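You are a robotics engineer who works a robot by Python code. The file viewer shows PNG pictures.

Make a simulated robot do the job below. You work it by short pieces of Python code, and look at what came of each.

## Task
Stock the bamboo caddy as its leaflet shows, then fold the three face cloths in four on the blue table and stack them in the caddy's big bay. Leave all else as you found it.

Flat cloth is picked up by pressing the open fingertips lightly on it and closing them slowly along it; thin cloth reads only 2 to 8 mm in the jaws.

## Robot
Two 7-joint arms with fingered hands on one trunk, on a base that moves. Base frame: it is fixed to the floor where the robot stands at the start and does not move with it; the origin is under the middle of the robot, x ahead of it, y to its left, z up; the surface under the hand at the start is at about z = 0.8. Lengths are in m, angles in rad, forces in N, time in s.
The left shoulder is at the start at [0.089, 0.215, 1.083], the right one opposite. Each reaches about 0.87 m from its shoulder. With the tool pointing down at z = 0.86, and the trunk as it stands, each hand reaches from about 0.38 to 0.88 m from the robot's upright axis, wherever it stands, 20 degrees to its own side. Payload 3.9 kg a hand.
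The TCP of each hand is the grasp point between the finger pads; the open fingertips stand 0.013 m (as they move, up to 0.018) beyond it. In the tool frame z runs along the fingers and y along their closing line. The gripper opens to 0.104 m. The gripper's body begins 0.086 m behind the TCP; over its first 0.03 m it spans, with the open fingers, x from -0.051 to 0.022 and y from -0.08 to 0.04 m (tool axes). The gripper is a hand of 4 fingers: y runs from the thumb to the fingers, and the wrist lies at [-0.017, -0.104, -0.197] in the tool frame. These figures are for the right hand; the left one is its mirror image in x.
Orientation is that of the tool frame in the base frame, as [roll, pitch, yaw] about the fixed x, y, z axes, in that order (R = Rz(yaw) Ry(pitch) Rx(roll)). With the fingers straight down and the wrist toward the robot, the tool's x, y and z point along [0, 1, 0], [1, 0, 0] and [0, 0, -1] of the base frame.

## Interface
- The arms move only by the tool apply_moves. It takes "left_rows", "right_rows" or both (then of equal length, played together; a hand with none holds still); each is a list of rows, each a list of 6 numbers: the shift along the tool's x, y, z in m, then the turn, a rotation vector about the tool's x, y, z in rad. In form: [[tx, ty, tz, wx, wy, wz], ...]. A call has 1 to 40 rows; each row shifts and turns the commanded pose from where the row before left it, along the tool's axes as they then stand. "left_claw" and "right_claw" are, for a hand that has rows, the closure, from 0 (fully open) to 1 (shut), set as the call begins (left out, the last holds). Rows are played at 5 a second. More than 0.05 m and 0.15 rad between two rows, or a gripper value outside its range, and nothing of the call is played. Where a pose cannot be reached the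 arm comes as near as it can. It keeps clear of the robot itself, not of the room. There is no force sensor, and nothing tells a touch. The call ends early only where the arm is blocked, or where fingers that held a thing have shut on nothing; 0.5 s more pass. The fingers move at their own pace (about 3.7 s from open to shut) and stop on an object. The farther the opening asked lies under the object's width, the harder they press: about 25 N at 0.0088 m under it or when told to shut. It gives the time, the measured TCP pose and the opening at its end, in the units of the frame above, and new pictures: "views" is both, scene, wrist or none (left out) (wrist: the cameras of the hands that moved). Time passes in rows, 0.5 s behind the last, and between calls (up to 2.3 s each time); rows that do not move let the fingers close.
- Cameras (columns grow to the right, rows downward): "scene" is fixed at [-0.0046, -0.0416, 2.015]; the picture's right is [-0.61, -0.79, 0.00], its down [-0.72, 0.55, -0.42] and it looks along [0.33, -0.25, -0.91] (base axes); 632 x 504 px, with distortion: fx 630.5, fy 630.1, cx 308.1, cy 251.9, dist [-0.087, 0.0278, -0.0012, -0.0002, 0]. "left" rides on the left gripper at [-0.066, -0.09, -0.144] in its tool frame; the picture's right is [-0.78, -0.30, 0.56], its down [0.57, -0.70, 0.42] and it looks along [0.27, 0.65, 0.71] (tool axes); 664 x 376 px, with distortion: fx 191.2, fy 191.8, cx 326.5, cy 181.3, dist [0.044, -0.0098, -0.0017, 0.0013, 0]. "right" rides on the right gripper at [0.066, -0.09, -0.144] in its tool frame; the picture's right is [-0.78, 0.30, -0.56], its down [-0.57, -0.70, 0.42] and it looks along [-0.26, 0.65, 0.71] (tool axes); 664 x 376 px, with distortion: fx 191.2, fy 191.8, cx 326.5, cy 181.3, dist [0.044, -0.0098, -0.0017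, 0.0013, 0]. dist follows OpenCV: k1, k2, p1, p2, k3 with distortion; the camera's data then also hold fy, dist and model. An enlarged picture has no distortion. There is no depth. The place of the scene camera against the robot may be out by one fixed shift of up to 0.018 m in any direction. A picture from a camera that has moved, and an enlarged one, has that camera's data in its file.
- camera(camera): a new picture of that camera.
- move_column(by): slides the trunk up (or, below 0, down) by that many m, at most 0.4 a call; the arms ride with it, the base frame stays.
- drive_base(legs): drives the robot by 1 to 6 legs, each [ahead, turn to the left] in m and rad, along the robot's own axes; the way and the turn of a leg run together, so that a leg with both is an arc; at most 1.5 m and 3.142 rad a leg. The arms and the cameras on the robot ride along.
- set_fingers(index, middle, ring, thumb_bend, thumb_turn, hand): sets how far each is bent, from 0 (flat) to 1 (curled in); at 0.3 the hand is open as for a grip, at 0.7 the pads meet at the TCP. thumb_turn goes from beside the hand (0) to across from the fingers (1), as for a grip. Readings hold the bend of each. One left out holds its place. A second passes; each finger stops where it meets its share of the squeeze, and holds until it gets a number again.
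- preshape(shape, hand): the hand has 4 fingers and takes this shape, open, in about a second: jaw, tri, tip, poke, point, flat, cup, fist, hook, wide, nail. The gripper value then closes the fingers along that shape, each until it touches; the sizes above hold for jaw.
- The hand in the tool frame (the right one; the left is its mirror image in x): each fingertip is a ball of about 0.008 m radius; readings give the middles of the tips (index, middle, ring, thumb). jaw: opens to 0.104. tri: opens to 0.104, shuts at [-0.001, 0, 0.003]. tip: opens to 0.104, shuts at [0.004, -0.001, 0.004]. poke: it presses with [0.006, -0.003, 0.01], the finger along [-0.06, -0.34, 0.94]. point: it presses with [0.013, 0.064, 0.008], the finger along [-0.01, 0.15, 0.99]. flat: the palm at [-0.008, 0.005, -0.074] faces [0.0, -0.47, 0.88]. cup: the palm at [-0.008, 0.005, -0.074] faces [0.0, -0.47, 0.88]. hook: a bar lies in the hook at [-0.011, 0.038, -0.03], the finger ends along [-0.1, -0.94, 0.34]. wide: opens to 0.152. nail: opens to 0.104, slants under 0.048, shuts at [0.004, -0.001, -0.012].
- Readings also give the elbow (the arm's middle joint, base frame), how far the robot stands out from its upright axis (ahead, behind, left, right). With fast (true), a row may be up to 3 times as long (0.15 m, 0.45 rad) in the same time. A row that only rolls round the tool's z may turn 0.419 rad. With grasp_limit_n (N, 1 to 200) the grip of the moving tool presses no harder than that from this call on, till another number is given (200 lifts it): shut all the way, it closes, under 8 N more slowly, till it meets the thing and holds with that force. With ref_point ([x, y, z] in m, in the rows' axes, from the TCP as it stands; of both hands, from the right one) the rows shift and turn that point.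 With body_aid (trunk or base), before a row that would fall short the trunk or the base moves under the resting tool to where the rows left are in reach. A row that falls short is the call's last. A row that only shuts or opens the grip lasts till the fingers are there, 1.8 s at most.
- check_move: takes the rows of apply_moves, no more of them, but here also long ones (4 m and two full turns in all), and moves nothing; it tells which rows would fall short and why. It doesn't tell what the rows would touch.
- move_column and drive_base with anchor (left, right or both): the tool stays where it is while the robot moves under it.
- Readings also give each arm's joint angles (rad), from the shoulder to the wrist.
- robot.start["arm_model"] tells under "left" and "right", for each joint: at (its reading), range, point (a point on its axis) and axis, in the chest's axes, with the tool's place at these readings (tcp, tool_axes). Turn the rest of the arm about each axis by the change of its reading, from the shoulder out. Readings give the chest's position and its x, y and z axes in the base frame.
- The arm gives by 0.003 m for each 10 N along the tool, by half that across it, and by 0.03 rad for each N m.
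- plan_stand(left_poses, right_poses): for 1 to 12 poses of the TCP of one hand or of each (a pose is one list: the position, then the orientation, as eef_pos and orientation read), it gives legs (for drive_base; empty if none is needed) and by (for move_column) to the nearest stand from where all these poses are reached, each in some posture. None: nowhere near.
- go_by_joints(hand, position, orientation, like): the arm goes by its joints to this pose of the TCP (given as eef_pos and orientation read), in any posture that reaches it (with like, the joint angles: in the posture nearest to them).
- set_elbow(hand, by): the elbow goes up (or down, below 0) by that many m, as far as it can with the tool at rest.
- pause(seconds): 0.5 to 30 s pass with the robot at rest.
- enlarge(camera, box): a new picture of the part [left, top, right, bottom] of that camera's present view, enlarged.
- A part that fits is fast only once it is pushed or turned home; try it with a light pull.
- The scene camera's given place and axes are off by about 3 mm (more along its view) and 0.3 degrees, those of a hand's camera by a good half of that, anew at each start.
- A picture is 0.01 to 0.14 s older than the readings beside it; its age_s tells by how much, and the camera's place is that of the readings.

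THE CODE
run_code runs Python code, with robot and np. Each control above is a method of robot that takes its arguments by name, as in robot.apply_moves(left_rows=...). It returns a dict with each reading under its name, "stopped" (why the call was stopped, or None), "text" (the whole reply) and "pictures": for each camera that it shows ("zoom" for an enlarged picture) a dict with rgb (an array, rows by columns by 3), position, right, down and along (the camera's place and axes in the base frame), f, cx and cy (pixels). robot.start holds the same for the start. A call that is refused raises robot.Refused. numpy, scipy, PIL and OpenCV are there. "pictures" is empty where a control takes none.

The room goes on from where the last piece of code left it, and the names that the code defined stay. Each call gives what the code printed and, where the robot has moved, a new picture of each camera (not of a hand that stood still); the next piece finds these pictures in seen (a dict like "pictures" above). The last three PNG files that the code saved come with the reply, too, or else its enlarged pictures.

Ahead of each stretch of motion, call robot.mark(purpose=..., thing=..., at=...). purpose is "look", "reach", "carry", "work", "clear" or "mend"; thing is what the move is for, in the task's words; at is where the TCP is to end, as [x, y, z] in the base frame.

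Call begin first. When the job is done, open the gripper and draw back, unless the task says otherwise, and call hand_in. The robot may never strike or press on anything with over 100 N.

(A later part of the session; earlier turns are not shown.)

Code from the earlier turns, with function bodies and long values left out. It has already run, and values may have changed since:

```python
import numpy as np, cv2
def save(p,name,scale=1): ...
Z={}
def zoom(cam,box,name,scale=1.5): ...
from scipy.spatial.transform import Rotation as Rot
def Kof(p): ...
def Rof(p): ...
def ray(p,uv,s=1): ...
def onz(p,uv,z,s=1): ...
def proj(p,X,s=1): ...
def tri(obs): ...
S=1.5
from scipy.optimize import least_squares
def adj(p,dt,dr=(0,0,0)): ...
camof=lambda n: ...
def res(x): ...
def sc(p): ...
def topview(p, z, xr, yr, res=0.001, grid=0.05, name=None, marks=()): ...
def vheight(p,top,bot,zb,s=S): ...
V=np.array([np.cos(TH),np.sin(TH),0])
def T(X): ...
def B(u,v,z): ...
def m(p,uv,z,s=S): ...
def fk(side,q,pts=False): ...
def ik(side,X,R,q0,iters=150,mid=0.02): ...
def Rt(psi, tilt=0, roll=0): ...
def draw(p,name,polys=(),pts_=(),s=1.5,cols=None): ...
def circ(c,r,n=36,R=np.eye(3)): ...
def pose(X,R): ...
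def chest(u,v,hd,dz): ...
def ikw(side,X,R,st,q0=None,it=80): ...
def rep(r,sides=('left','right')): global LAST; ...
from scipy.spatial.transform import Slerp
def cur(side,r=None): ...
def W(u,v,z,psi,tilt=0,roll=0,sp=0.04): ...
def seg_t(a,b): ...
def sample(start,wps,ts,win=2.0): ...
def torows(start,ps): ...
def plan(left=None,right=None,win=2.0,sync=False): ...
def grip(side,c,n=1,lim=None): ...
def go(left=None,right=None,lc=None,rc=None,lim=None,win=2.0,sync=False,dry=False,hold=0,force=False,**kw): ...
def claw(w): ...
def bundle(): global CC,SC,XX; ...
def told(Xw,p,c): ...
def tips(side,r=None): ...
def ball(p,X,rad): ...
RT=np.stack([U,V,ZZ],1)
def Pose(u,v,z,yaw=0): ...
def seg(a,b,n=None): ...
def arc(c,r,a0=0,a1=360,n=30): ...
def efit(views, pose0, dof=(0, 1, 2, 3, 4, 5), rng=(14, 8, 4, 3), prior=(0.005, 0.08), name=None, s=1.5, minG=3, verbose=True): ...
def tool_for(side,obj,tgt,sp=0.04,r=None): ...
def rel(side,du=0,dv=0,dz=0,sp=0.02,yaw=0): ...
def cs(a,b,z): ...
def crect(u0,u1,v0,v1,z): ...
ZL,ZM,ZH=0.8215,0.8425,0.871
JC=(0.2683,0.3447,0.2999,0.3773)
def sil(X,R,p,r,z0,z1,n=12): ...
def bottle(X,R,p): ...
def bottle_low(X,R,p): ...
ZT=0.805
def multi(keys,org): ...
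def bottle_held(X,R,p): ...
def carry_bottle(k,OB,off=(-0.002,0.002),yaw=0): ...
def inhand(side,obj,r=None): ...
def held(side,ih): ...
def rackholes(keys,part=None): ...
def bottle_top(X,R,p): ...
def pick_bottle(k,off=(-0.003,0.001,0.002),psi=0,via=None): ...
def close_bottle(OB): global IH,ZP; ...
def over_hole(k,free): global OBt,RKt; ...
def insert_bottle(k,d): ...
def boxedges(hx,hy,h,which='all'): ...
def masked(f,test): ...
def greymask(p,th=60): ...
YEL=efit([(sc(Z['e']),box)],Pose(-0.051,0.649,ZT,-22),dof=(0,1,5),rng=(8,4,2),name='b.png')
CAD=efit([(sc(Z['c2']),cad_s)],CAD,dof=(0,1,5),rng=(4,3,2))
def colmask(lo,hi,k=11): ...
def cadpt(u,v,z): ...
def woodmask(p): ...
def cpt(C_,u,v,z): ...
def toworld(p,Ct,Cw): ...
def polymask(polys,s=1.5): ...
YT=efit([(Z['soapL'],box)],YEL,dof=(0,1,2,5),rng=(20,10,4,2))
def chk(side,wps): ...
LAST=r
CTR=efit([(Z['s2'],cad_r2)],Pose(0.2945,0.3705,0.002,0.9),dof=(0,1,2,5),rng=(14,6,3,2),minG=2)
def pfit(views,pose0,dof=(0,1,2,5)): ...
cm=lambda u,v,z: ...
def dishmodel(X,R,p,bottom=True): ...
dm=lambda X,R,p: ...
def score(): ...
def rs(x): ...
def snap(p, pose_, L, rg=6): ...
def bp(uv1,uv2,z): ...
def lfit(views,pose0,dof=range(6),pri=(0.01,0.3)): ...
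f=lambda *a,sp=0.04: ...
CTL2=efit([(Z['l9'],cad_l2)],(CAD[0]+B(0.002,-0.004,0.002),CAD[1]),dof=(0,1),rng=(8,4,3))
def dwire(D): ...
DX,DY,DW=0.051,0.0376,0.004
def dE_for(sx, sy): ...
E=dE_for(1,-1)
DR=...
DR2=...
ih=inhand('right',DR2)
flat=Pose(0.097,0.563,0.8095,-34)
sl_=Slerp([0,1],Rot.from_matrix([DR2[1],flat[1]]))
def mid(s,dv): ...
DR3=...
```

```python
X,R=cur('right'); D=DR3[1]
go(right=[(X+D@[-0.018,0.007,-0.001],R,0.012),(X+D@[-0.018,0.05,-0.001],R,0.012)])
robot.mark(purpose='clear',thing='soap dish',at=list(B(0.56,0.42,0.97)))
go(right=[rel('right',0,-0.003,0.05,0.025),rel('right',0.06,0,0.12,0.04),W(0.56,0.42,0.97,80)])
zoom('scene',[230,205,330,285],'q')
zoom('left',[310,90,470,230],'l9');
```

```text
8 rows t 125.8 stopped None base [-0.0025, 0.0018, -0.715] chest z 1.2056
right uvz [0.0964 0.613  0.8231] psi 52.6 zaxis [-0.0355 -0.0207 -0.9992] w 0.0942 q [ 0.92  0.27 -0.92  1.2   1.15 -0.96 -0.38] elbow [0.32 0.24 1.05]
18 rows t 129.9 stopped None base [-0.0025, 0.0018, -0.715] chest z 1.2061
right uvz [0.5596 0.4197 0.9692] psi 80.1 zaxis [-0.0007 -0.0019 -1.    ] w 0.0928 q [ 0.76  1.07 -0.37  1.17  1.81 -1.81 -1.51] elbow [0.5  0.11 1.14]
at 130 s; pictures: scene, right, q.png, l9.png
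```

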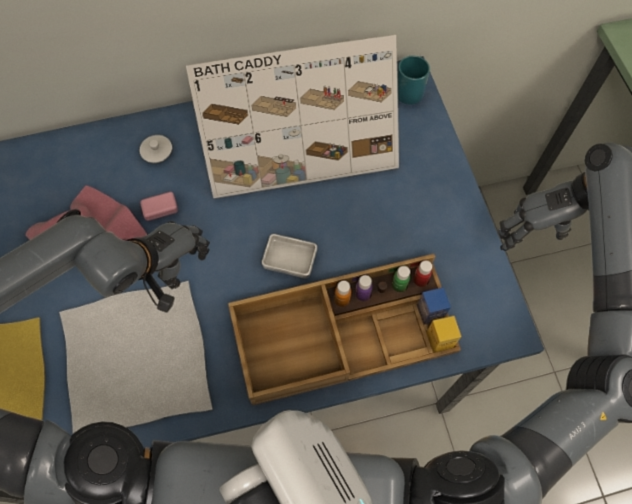

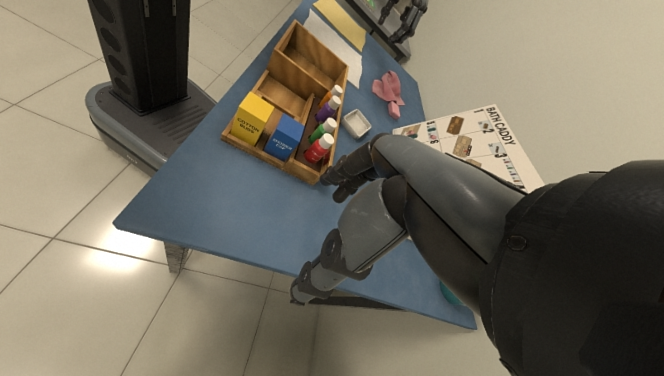

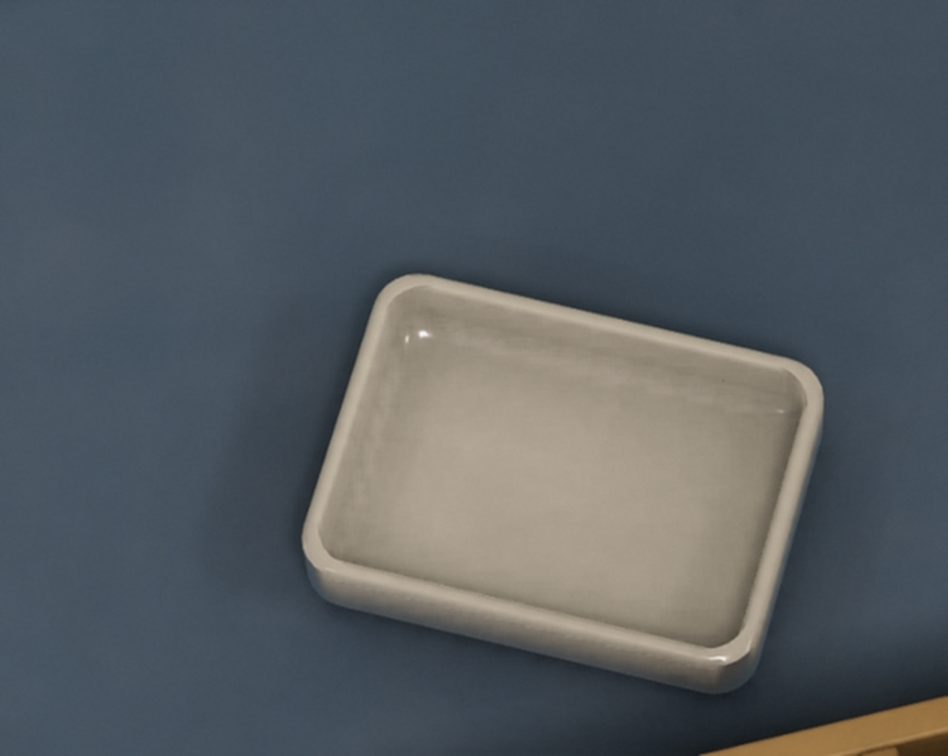

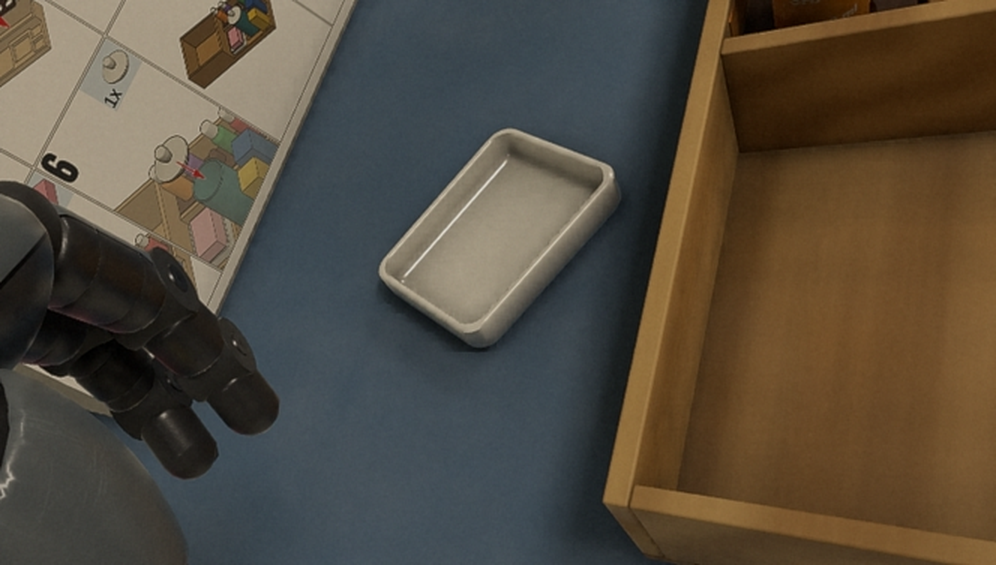

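```python
q=sc(Z['q'])
DISH=lfit([(q,[([(440,277),(790,359)],E[1]),([(375,303),(305,520)],E[0]),([(345,563),(700,647)],E[3]),([(803,420),(745,620)],E[2])])],Pose(0.13,0.557,ZT,-28),dof=(0,1,5),pri=(0.05,1))
yaw=Rot.from_matrix(RT.T@DISH[1]).as_euler('xyz',degrees=True)[2]
Dt=(DISH[0]+B(0.002,-0.004,0),DISH[1]); R=Rt(yaw,0); K=Dt[0]+[0,0,0.014]-R@np.array([0.001,0,0])
robot.mark(purpose='mend',thing='soap dish',at=list(K))
go(left=[(K+B(-0.02,0,0.11),R,0.03),(K+[0,0,0.035],R,0.025),(K,R,0.01)],lc=claw(0.094),lim=16)
print(LAST['left_fingertips'])
zoom('left',[250,150,470,340],'l9')
draw(Z['l9'],'a.png',[Dt[0]+L@Dt[1].T for L in E],cols=[(0,255,0)])
```

```text
lfit [0.1322 0.5585 0.805 ] [  0.     0.   -28.22] res [-0.6 -0.5 -0.7 -1.3  1.1 -0.1  1.5  0.4]
15 rows t 133.4 stopped None base [-0.0025, 0.0018, -0.715] chest z 1.2053
left uvz [0.1343 0.554  0.8177] psi -28.2 zaxis [-0.0062 -0.003  -1.    ] w 0.0932 q [ 1.32  0.79 -1.6   1.6  -2.34  0.86 -1.87] elbow [-0.22  0.44  1.19]
[[-0.0123, 0.0542, 0.0042], [0.0109, 0.0556, 0.0039], [0.0298, -0.007, -0.0536], [-0.0005, -0.0561, 0.0034]]
at 133 s; pictures: scene, left, l9.png, a.png
```

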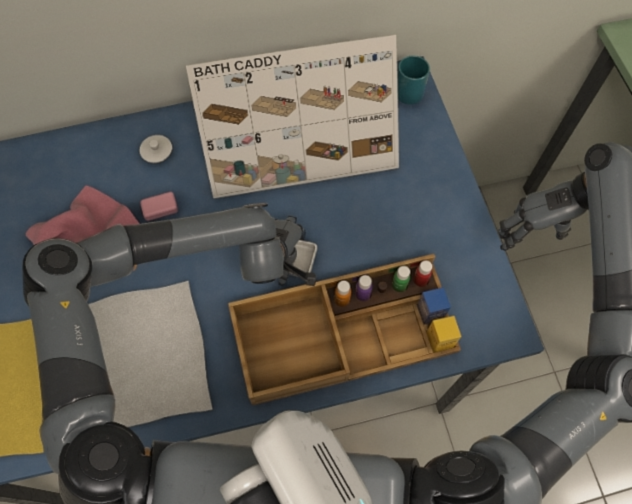

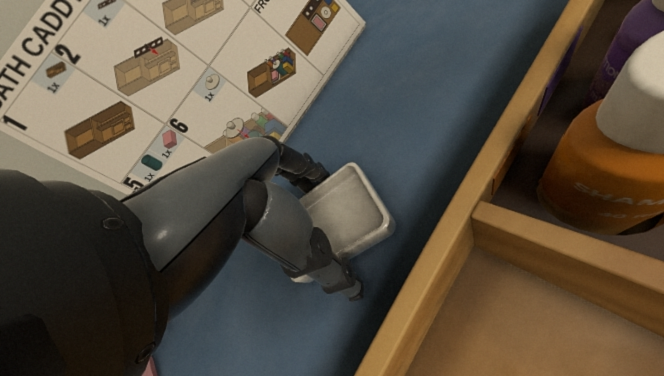

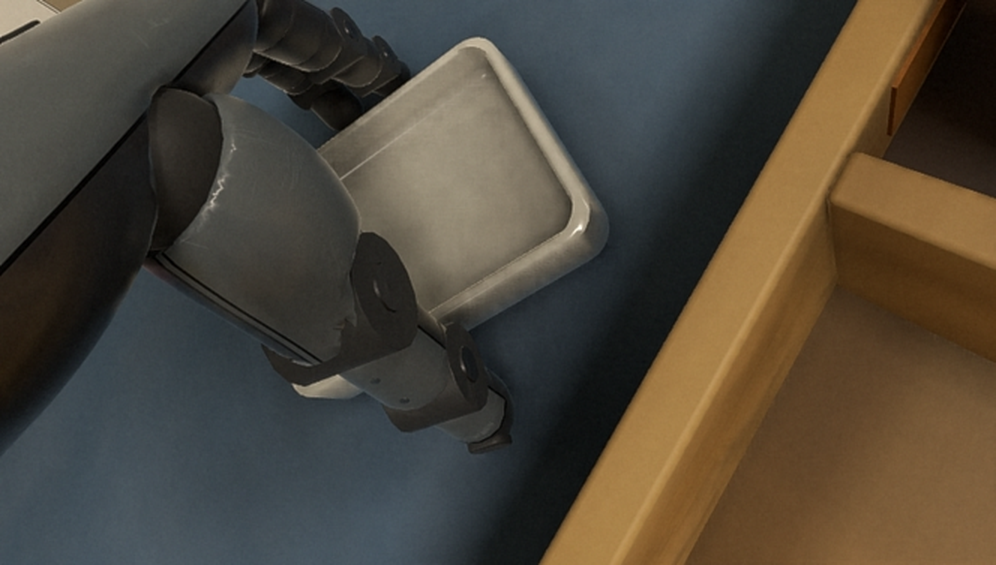

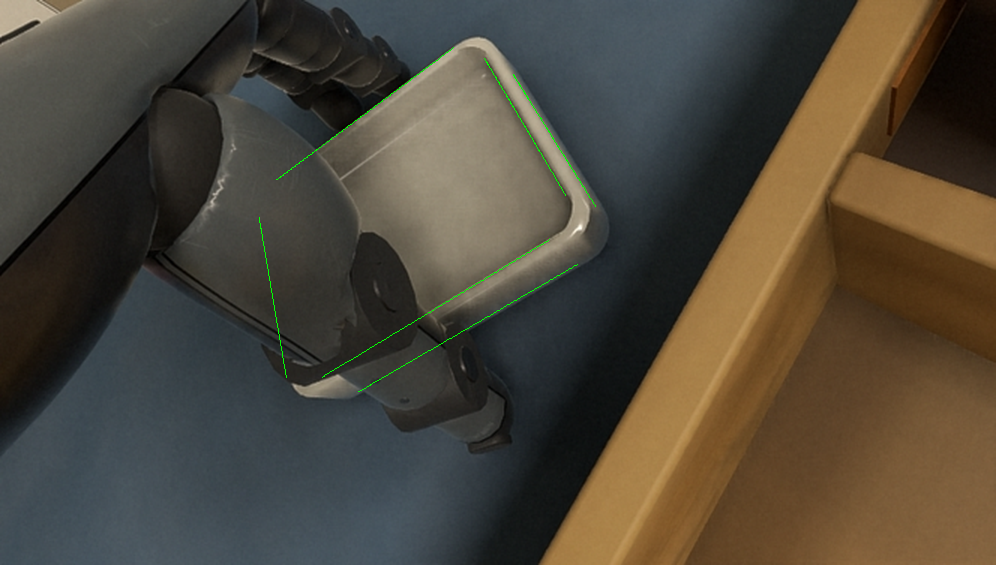

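```python
Ew=[E[1][12:],E[2],E[3][14:],E[4],E[5][16:]]
Dt=efit([(Z['l9'],Ew)],Dt,dof=(0,1,5),rng=(5,3))
grip('left',claw(0.06),lim=16)
zoom('left',[250,150,470,340],'l9')
OB=efit([(Z['l9'],Ew)],Dt,dof=(0,1,5),rng=(8,5,3),name='a.png'); IH=inhand('left',OB)
for t in tips('left'): print('tip in dish',OB[1].T@(t-OB[0]))
zoom('right',[325,85,395,155],'s2');
```

```text
fit [0.1349 0.5545 0.805 ] rot(u,v,z) deg [  0.     0.   -28.23] n 98 inl 0.59 med 0.45
t 134.7 stopped None base [-0.0025, 0.0018, -0.715] chest z 1.2053
left uvz [0.1345 0.5543 0.8179] psi -28.2 zaxis [-0.0052 -0.0013 -1.    ] w 0.0708 q [ 1.32  0.79 -1.6   1.6  -2.34  0.86 -1.87] elbow [-0.22  0.44  1.19]
 tips [[-0.01, 0.0455, 0.0036], [0.0107, 0.0445, 0.0043], [0.0299, -0.007, -0.0595], [0.0001, -0.0418, 0.0029]] [0.41, 0.42, 0.98, 0.45, 0.99]
fit [0.1342 0.5537 0.805 ] rot(u,v,z) deg [  0.    0.  -28.4] n 98 inl 0.64 med 0.53
tip in dish [0.0098 0.0461 0.0091]
tip in dish [-0.0109  0.0451  0.0085]
tip in dish [-0.0297 -0.0063  0.0725]
tip in dish [-0.     -0.0412  0.0102]
at 135 s; pictures: scene, left, l9.png, a.png, s2.png
```

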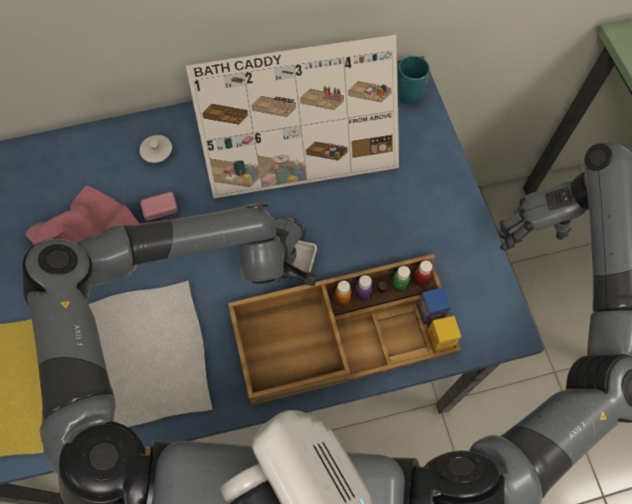

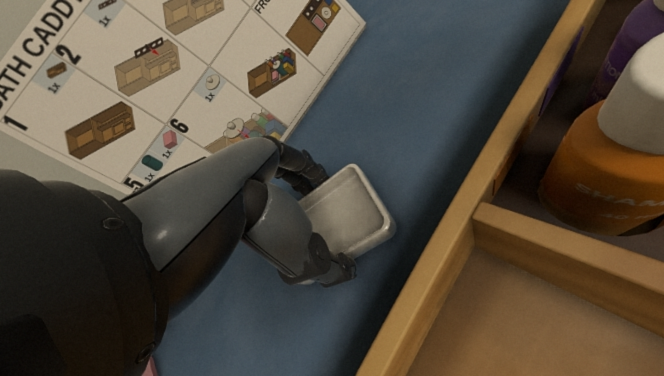

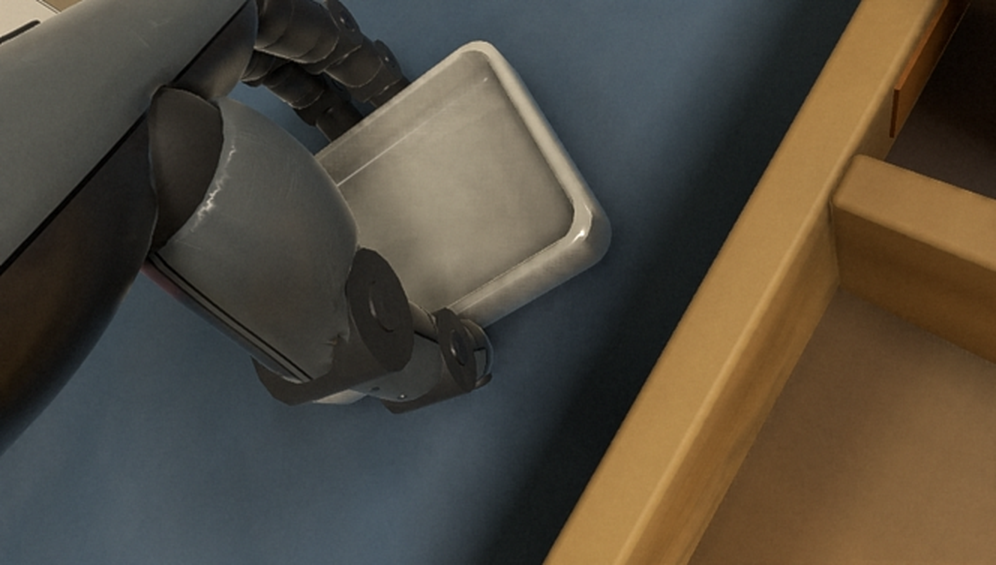

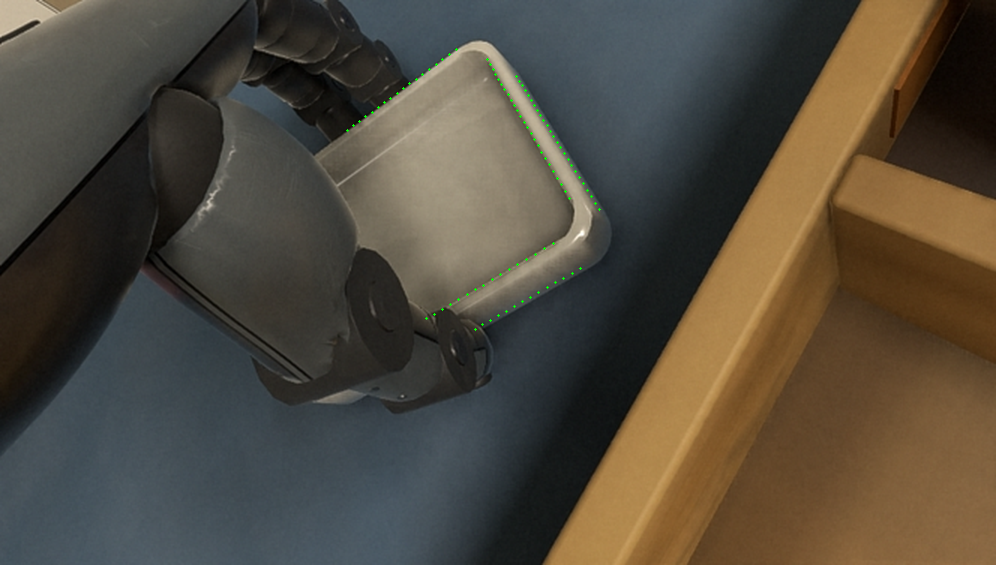

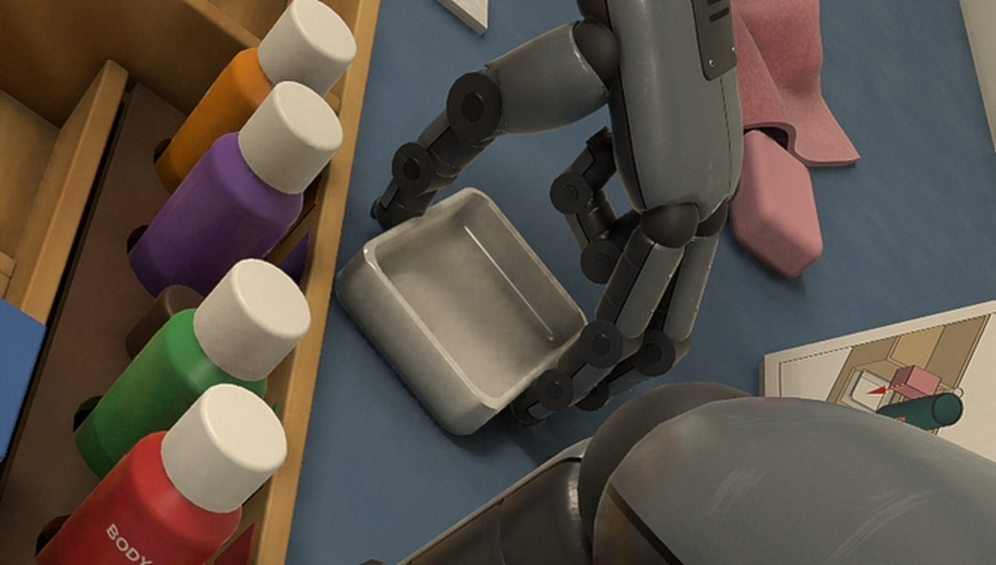

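```python
robot.mark(purpose='carry',thing='soap dish',at=list(B(0.2535,0.3355,0.835)))
f=lambda *a,sp=0.03: tool_for('left',OB,Pose(*a),sp)
go(left=[f(0.132,0.556,0.83,-28.4,sp=0.012),f(0.125,0.55,0.91,-32,sp=0.025)],win=3)
zoom('left',[250,150,470,340],'l9')
pr=held('left',IH); OB=efit([(Z['l9'],Ew)],pr,dof=(0,1,5),rng=(8,5,3)); print(T(OB[0]-pr[0]),LAST['left_fingertips'])
```

```text
9 rows t 136.8 stopped None base [-0.0025, 0.0018, -0.715] chest z 1.2053
left uvz [0.1257 0.5498 0.9226] psi -31.6 zaxis [-0.0037  0.0016 -1.    ] w 0.0704 q [ 1.46  0.98 -1.53  1.78 -2.12  0.92 -2.03] elbow [-0.26  0.43  1.25]
fit [0.1253 0.5489 0.9097] rot(u,v,z) deg [  0.17   0.   -32.05] n 98 inl 0.86 med 0.23
[-0.0002 -0.0004  0.    ] [[-0.01, 0.0455, 0.0036], [0.0107, 0.0445, 0.0043], [0.0308, -0.0057, -0.0641], [0.0001, -0.0418, 0.0029]]
at 137 s; pictures: scene, left, l9.png
```

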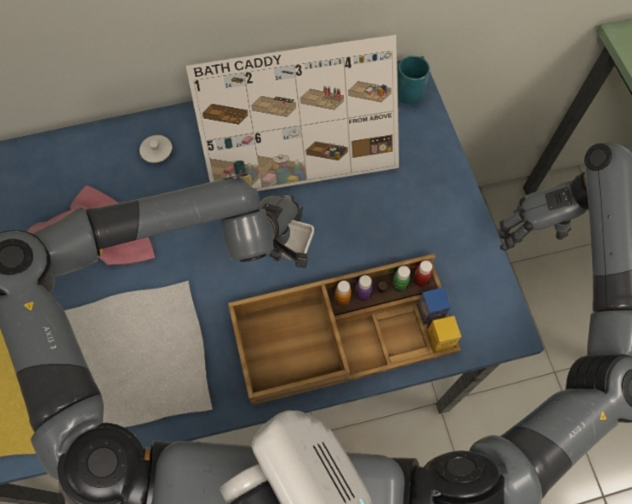

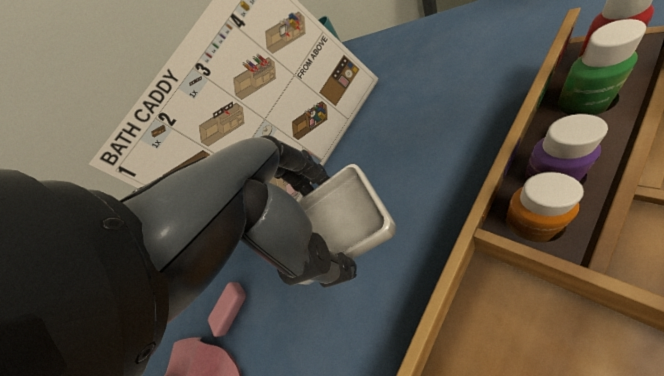

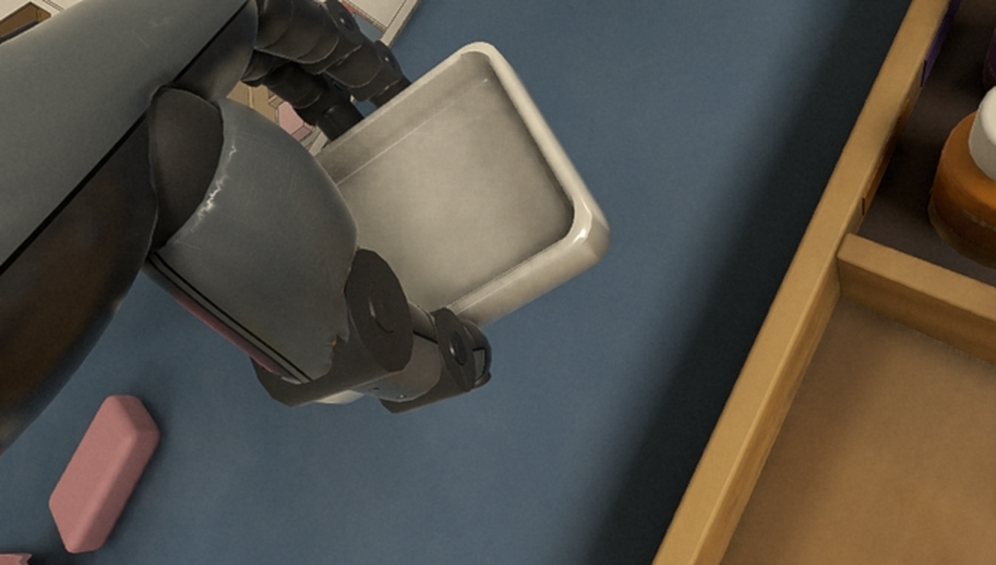

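```python
OB=(OB[0],Pose(0,0,0,-32)[1])
go(left=[f(0.125,0.44,0.918,-55),f(0.18,0.34,0.912,-78),f(0.256,0.331,0.895,-89.3,sp=0.025),f(0.255,0.332,0.832,-89.3,sp=0.015)],win=3)
zoom('left',[260,130,500,376],'s1')
zoom('right',[225,50,325,150],'s2')
zoom('scene',[335,295,425,385],'q');
```

```text
18 rows t 140.8 stopped None base [-0.0025, 0.0018, -0.715] chest z 1.2061
left uvz [0.255  0.3325 0.8461] psi -89.3 zaxis [-0.0016 -0.001  -1.    ] w 0.0706 q [ 1.43  0.54 -1.66  1.7  -1.94  0.55 -2.76] elbow [-0.14  0.44  1.19]
at 141 s; pictures: scene, left, s1.png, s2.png, q.png
```

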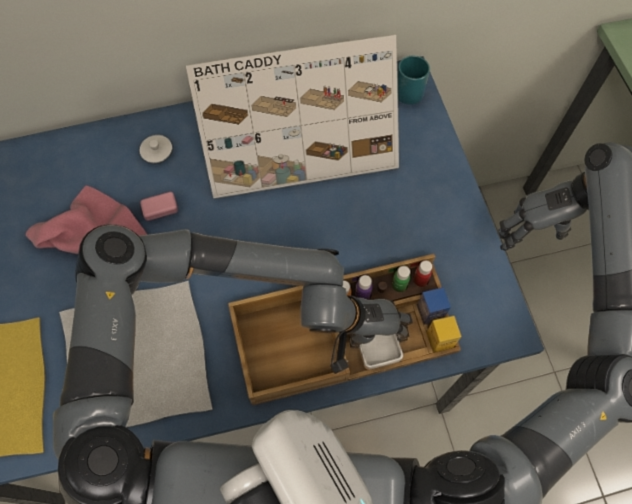

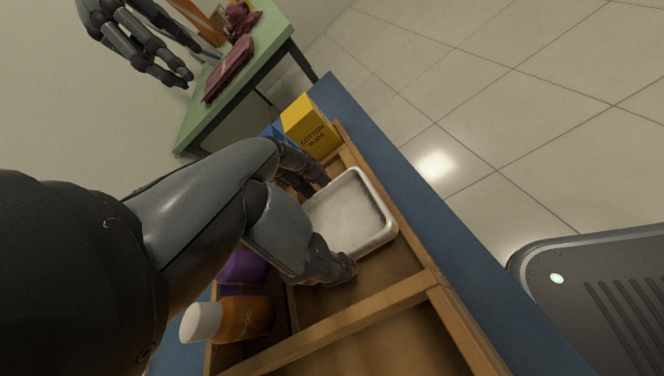

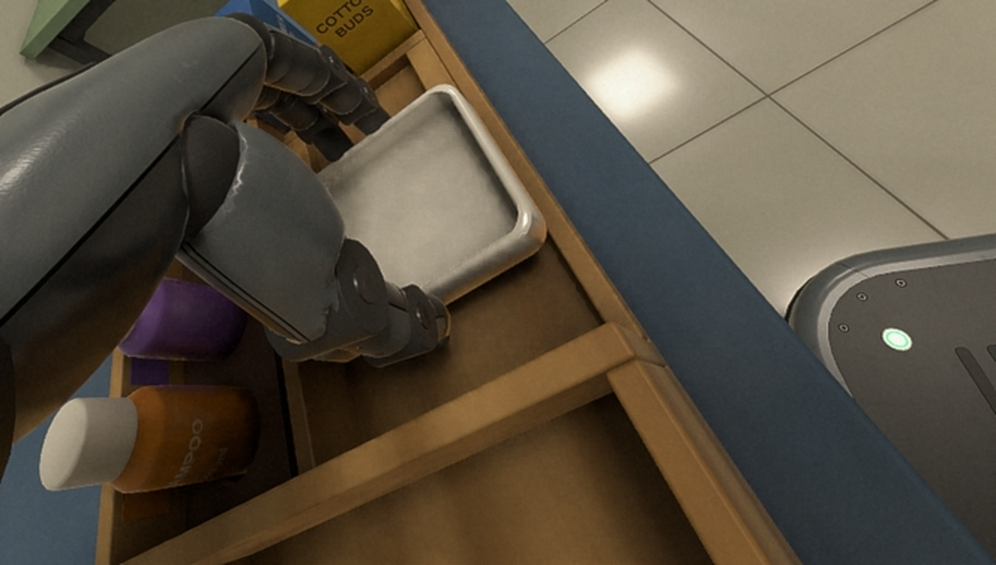

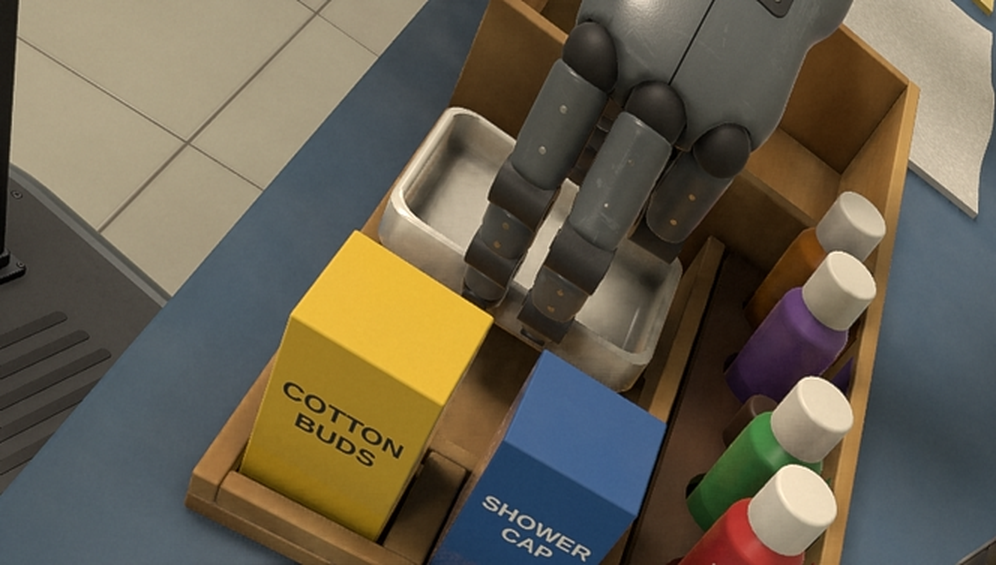

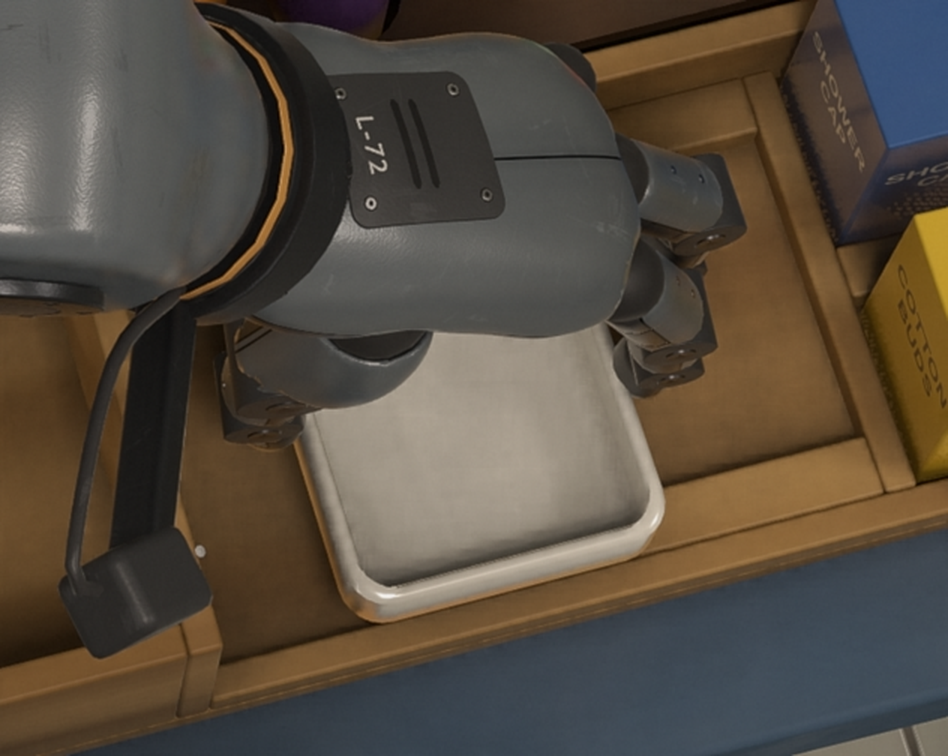

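```python
q=sc(Z['q'])
CADq=lfit([(q,[([(222,665),(345,629)],cs((0.185,0.2862),(0.258,0.2862),ZL)),([(680,481),(855,439)],cs((JC[0],JC[2]),(JC[1],JC[2]),ZL)),([(762,150),(862,430)],cs((JC[1],JC[2]),(JC[1],JC[3]),ZL))])],CAD,dof=(0,1,5),pri=(0.01,0.01))
CTR=efit([(Z['s2'],[cs((0.407,0.28),(0.407,0.32),ZL),cs((0.37,0.279),(0.407,0.279),ZL),cs((0.0,0.4655),(0.33,0.4655),ZH),cs((0.19,0.3995),(0.30,0.3995),ZM),cs((-0.007,0.43),(-0.007,0.465),ZH)])],CTR,dof=(0,1),rng=(10,5,3),minG=2)
s2=toworld(Z['s2'],CTR,CAD)
Er=dE_for(-1,1)
DW_=lfit([(q,[([(612,335),(662,490)],E[1]),([(400,587),(610,536)],E[2]),([(318,440),(357,565)],E[3]),([(400,620),(630,559)],E[4]),([(297,455),(342,595)],E[5])]),
          (s2,[([(444,113),(394,190)],Er[0]),([(466,110),(515,138)],Er[1]),([(410,203),(460,245),(630,352)],Er[3]),([(678,275),(648,348)],[(-DX,-0.02,0.0195),(-DX,0.02,0.0195)])])],Pose(0.2515,0.339,0.831,-89.3),dof=(0,1,2,5),pri=(0.01,0.05))
print('cell centre',T(cpt(CADq,0.2206,0.3385,ZL)), 'mid wall face',T(cpt(CADq,0.25,0.3912,ZL)),'front',T(cpt(CADq,0.25,0.2862,ZL)))
```

```text
lfit [0.2906 0.3742 0.    ] [0.   0.   1.06] res [ 1.7 -2.1 -1.5  1.9 -1.1  1.1]
fit [0.2979 0.3714 0.0034] rot(u,v,z) deg [0.   0.   1.11] n 273 inl 0.85 med 0.25
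lfit [0.2534 0.3373 0.8283] [  0.     0.   -89.16] res [-2.8 -2.2  0.1  2.9  1.4 -0.1  3.7  1.8  2.  -1.2 -6.  -9.2 -1.6  3.1  7.2 -1.4 -0.3  0.7  4.1]
cell centre [0.2218 0.3414 0.8215] mid wall face [0.2502 0.3946 0.8215] front [0.2521 0.2896 0.8215]
at 141 s; pictures: none, as the robot has not moved
```

```python
ob=held('left',IH)
def mvd(du,dv,dz,tl): return (ob[0]+B(du,dv,dz),Rot.from_rotvec(V*np.radians(tl)).as_matrix()@ob[1])
go(left=[tool_for('left',ob,mvd(0,0.0055,-0.002,-2),0.004),tool_for('left',ob,mvd(-0.001,0.0055,-0.0087,-7),0.004)])
grip('left',claw(0.087))
zoom('left',[260,130,500,376],'s1')
zoom('right',[225,50,325,150],'s2')
zoom('scene',[335,295,425,385],'q');
```

```text
6 rows t 142.4 stopped None base [-0.0025, 0.0018, -0.715] chest z 1.2061
left uvz [0.2527 0.337  0.8394] psi -89.2 zaxis [ 0.1243  0.0018 -0.9922] w 0.0704 q [ 1.34  0.6  -1.64  1.75 -2.1   0.44 -2.7 ] elbow [-0.17  0.44  1.18]
t 143.8 stopped None base [-0.0025, 0.0018, -0.715] chest z 1.2061
left uvz [0.2526 0.3371 0.8374] psi -89.2 zaxis [ 0.1203  0.0017 -0.9927] w 0.0894 q [ 1.34  0.6  -1.64  1.74 -2.1   0.44 -2.7 ] elbow [-0.17  0.44  1.17]
 tips [[-0.0114, 0.049, 0.0061], [0.0104, 0.051, 0.0037], [0.0308, -0.0072, -0.0548], [0.0002, -0.053, 0.0029]] [0.35, 0.36, 0.96, 0.37, 0.98]
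at 144 s; pictures: scene, left, s1.png, s2.png, q.png
```

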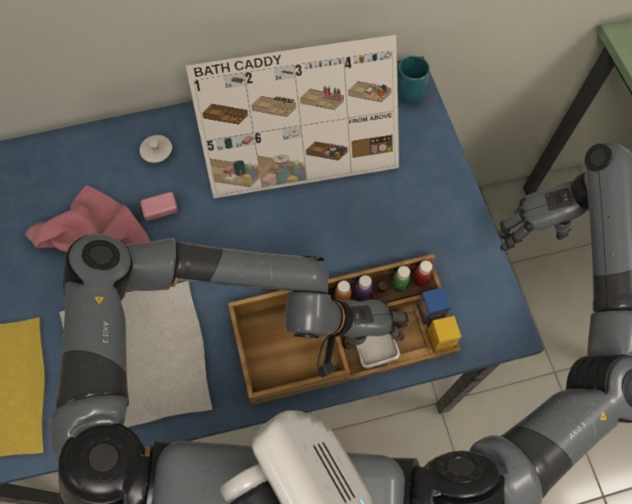

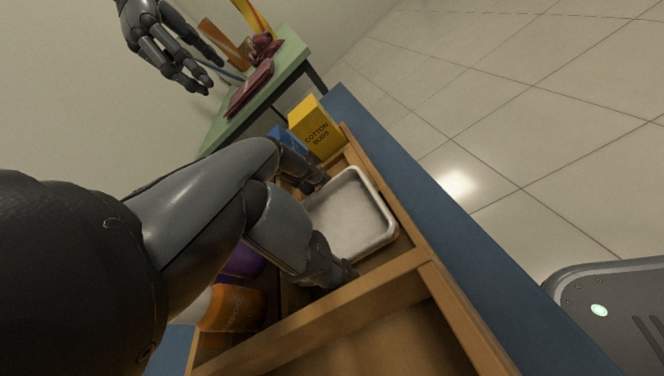

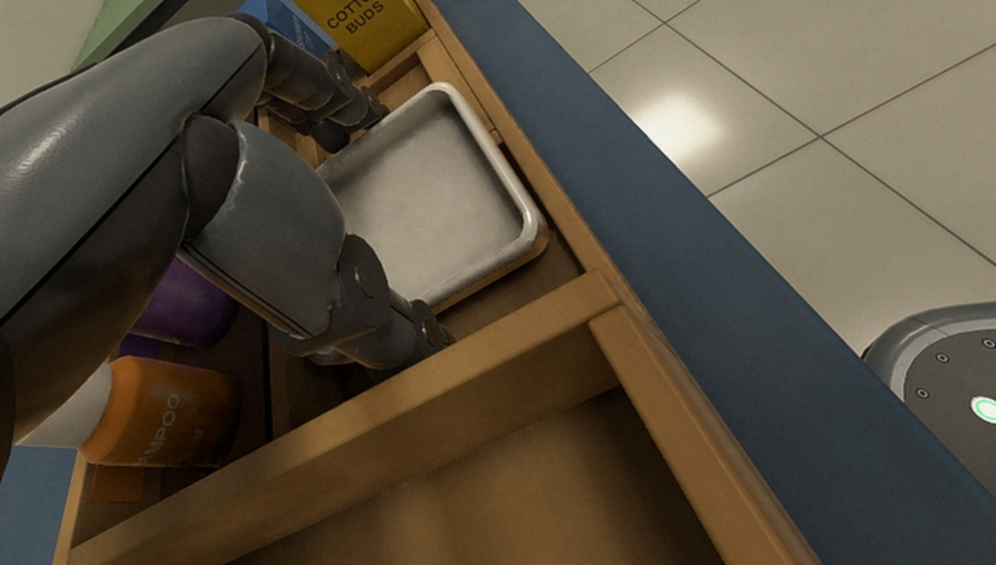

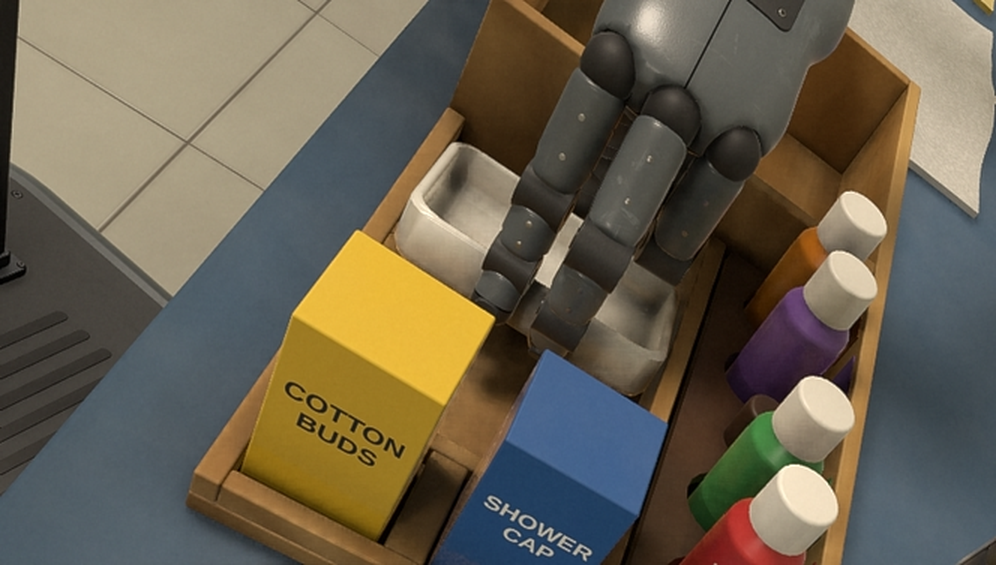

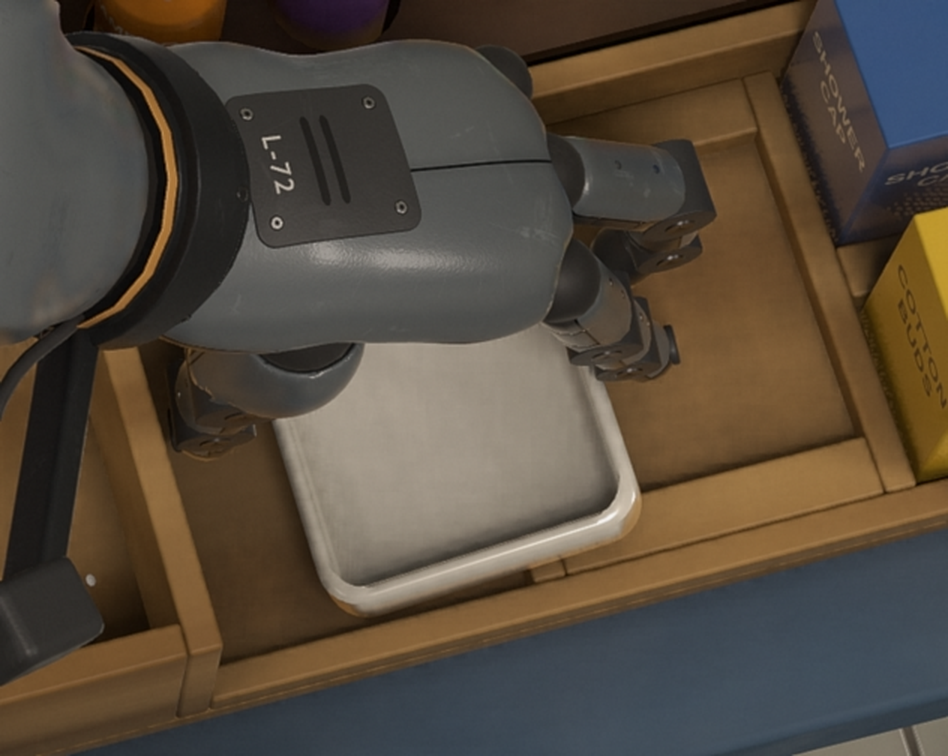

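```python
robot.mark(purpose='work',thing='soap dish',at=list(B(0.24,0.337,0.8405)))
go(left=[W(0.256,0.337,0.868,-89.2,3,sp=0.015)],win=1)
go(left=[W(0.276,0.337,0.866,-89.2,0,sp=0.003)],lc=claw(0.04),win=1)
print(LAST['left_fingertips'])
go(left=[W(0.277,0.337,0.8405,-89.2,0,sp=0.012),W(0.2405,0.3365,0.8405,-89.2,0,sp=0.005)],win=1)
zoom('left',[260,130,500,376],'s1')
zoom('right',[225,50,325,150],'s2')
zoom('scene',[335,295,425,385],'q');
```

```text
3 rows t 144.8 stopped None base [-0.0025, 0.0018, -0.715] chest z 1.2052
left uvz [0.2553 0.3368 0.8679] psi -89.3 zaxis [ 0.0526 -0.0044 -0.9986] w 0.0894 q [ 1.46  0.59 -1.66  1.75 -1.93  0.5  -2.75] elbow [-0.16  0.44  1.21]
8 rows t 146.7 stopped None base [-0.0025, 0.0018, -0.715] chest z 1.2053
left uvz [0.276  0.3379 0.8662] psi -89.0 zaxis [ 0.0015  0.006  -1.    ] w 0.0396 q [ 1.49  0.5  -1.65  1.65 -1.86  0.56 -2.79] elbow [-0.13  0.44  1.21]
[[-0.009, 0.028, 0.0047], [0.0114, 0.0282, 0.0043], [0.0302, -0.0073, -0.054], [0.0002, -0.0296, 0.0034]]
11 rows t 149.2 stopped None base [-0.0025, 0.0018, -0.715] chest z 1.2053
left uvz [0.2401 0.3363 0.8404] psi -89.0 zaxis [ 0.0004 -0.002  -1.    ] w 0.0396 q [ 1.44  0.58 -1.7   1.73 -1.95  0.52 -2.74] elbow [-0.15  0.44  1.2 ]
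at 149 s; pictures: scene, left, s1.png, s2.png, q.png
```

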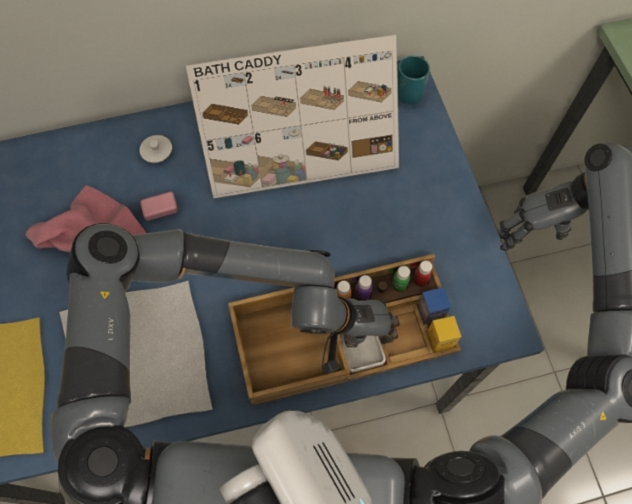

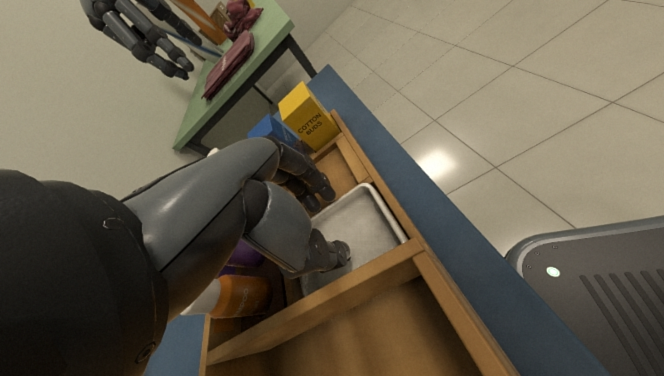

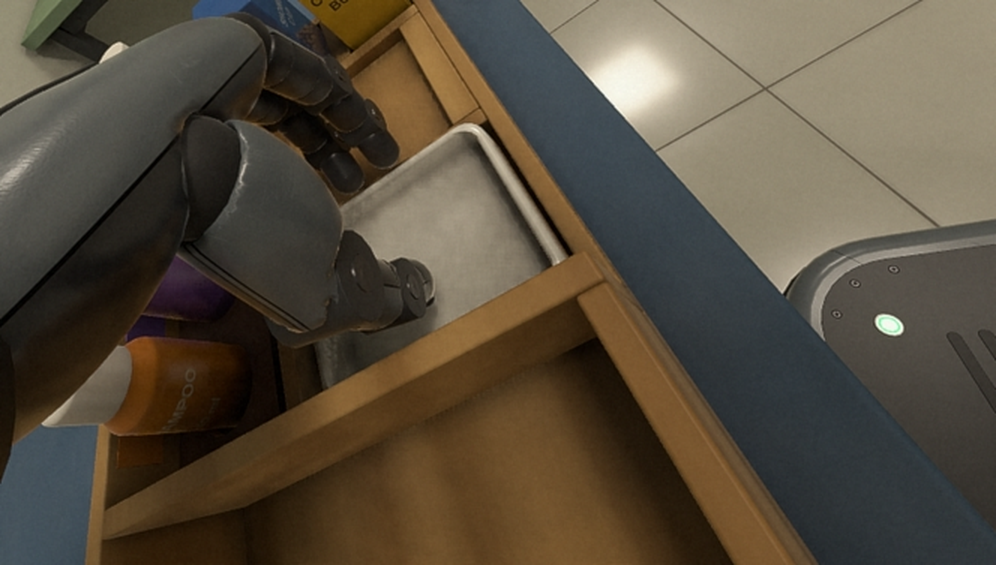

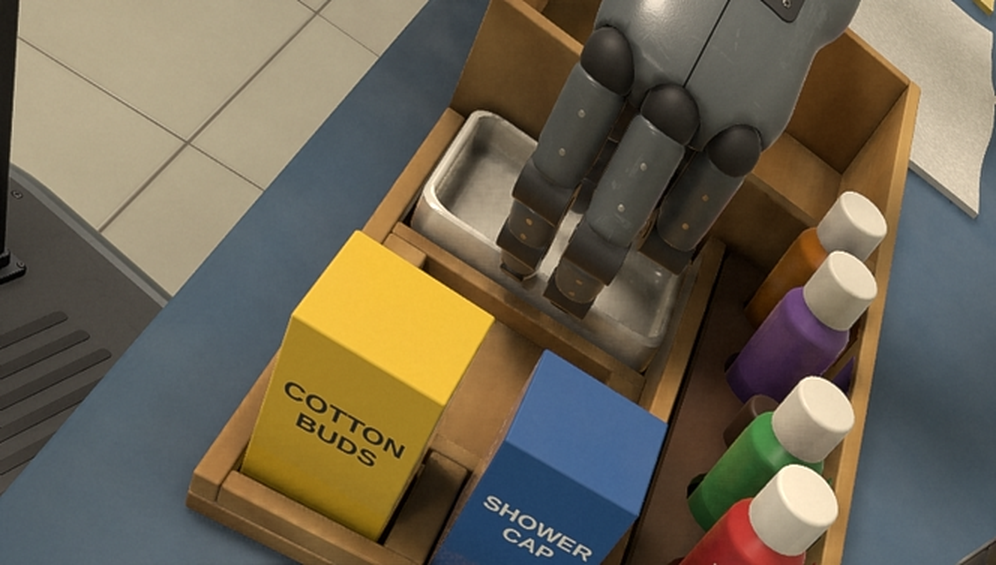

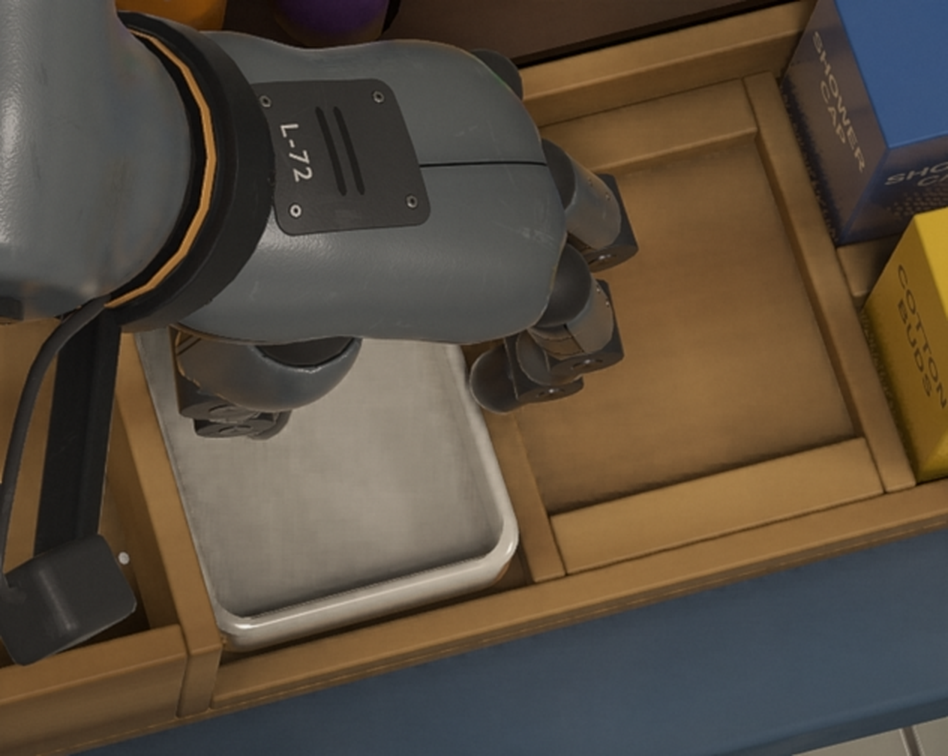

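```python
pk=sc(Z['pink0']); sl=toworld(Z['soapL'],YT,YEL)
# silhouette lines of the rounded bar: far top, left, right, near bottom
def rs(x):
    X,R=Pose(x[0],x[1],ZT,x[2]); r=[]; rr=0.004
    for p,uvs,ax,sg,z in [(pk,[(645,329),(760,297)],1,1,1),(pk,[(670,427),(790,395)],1,-1,0),(pk,[(627,360),(638,400)],0,-1,1),(pk,[(784,320),(800,372)],0,1,0),
                          (sl,[(280,157),(430,107)],1,1,1),(sl,[(315,272),(475,227)],1,-1,0),(sl,[(263,185),(277,245)],0,-1,1),(sl,[(462,125),(486,200)],0,1,0)]:
        for uv in uvs:
            o,v=ray(p,uv,S); o=R.T@(o-X); v=R.T@v
            c=np.array([sg*(x[3+ax]-rr),x[5]-rr if z else rr]); o2=np.array([o[ax],o[2]]); v2=np.array([v[ax],v[2]]); v2/=np.linalg.norm(v2); n=np.array([-v2[1],v2[0]]); n*=np.sign(n[0])*sg
            r.append((o2-c)@n-rr)
    return np.r_[np.array(r)*1000,(x[5]-0.022)/0.004]
so=least_squares(rs,[-0.114,0.7425,4.5,0.036,0.022,0.022]); print(so.x,np.round(so.fun,1))
SOAP=so.x
for rl in (0,-4,-7):
    print(rl); chk('left',[W(0.2,0.38,0.96,-70),W(-0.05,0.6,0.95,20),W(-0.112,0.739,0.87,94.5,0,rl),W(-0.112,0.739,0.822,94.5,0,rl)])
```

```text
[-0.1153  0.7407  4.6705  0.0365  0.0227  0.0209] [ 0.2  0.1 -0.5  0.5  0.5  0.  -0.6  0.2 -0.1 -0.1  0.1 -0.2  0.1 -0.6  0.4  0.1 -0.3]
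0
left hand would fall short: row 4 (row 4: joint 4 at its end (1 is at the shoulder); short by 0.018 m and 0.0 rad; another posture of the arm reaches the last pose; with body_aid the robot looks for a place from which the rows are in reach)
left fingertips at the last pose, as now bent (base frame): [[0.74, -0.176, 0.818], [0.721, -0.169, 0.818], [0.691, -0.196, 0.876], [0.712, -0.226, 0.819]]
-4
every row is in reach
left fingertips at the last pose, as now bent (base frame): [[0.74, -0.176, 0.819], [0.721, -0.169, 0.817], [0.688, -0.194, 0.874], [0.712, -0.226, 0.819]]
-7
every row is in reach
left fingertips at the last pose, as now bent (base frame): [[0.74, -0.176, 0.819], [0.721, -0.169, 0.817], [0.685, -0.193, 0.872], [0.712, -0.226, 0.819]]
at 149 s; pictures: scene
```

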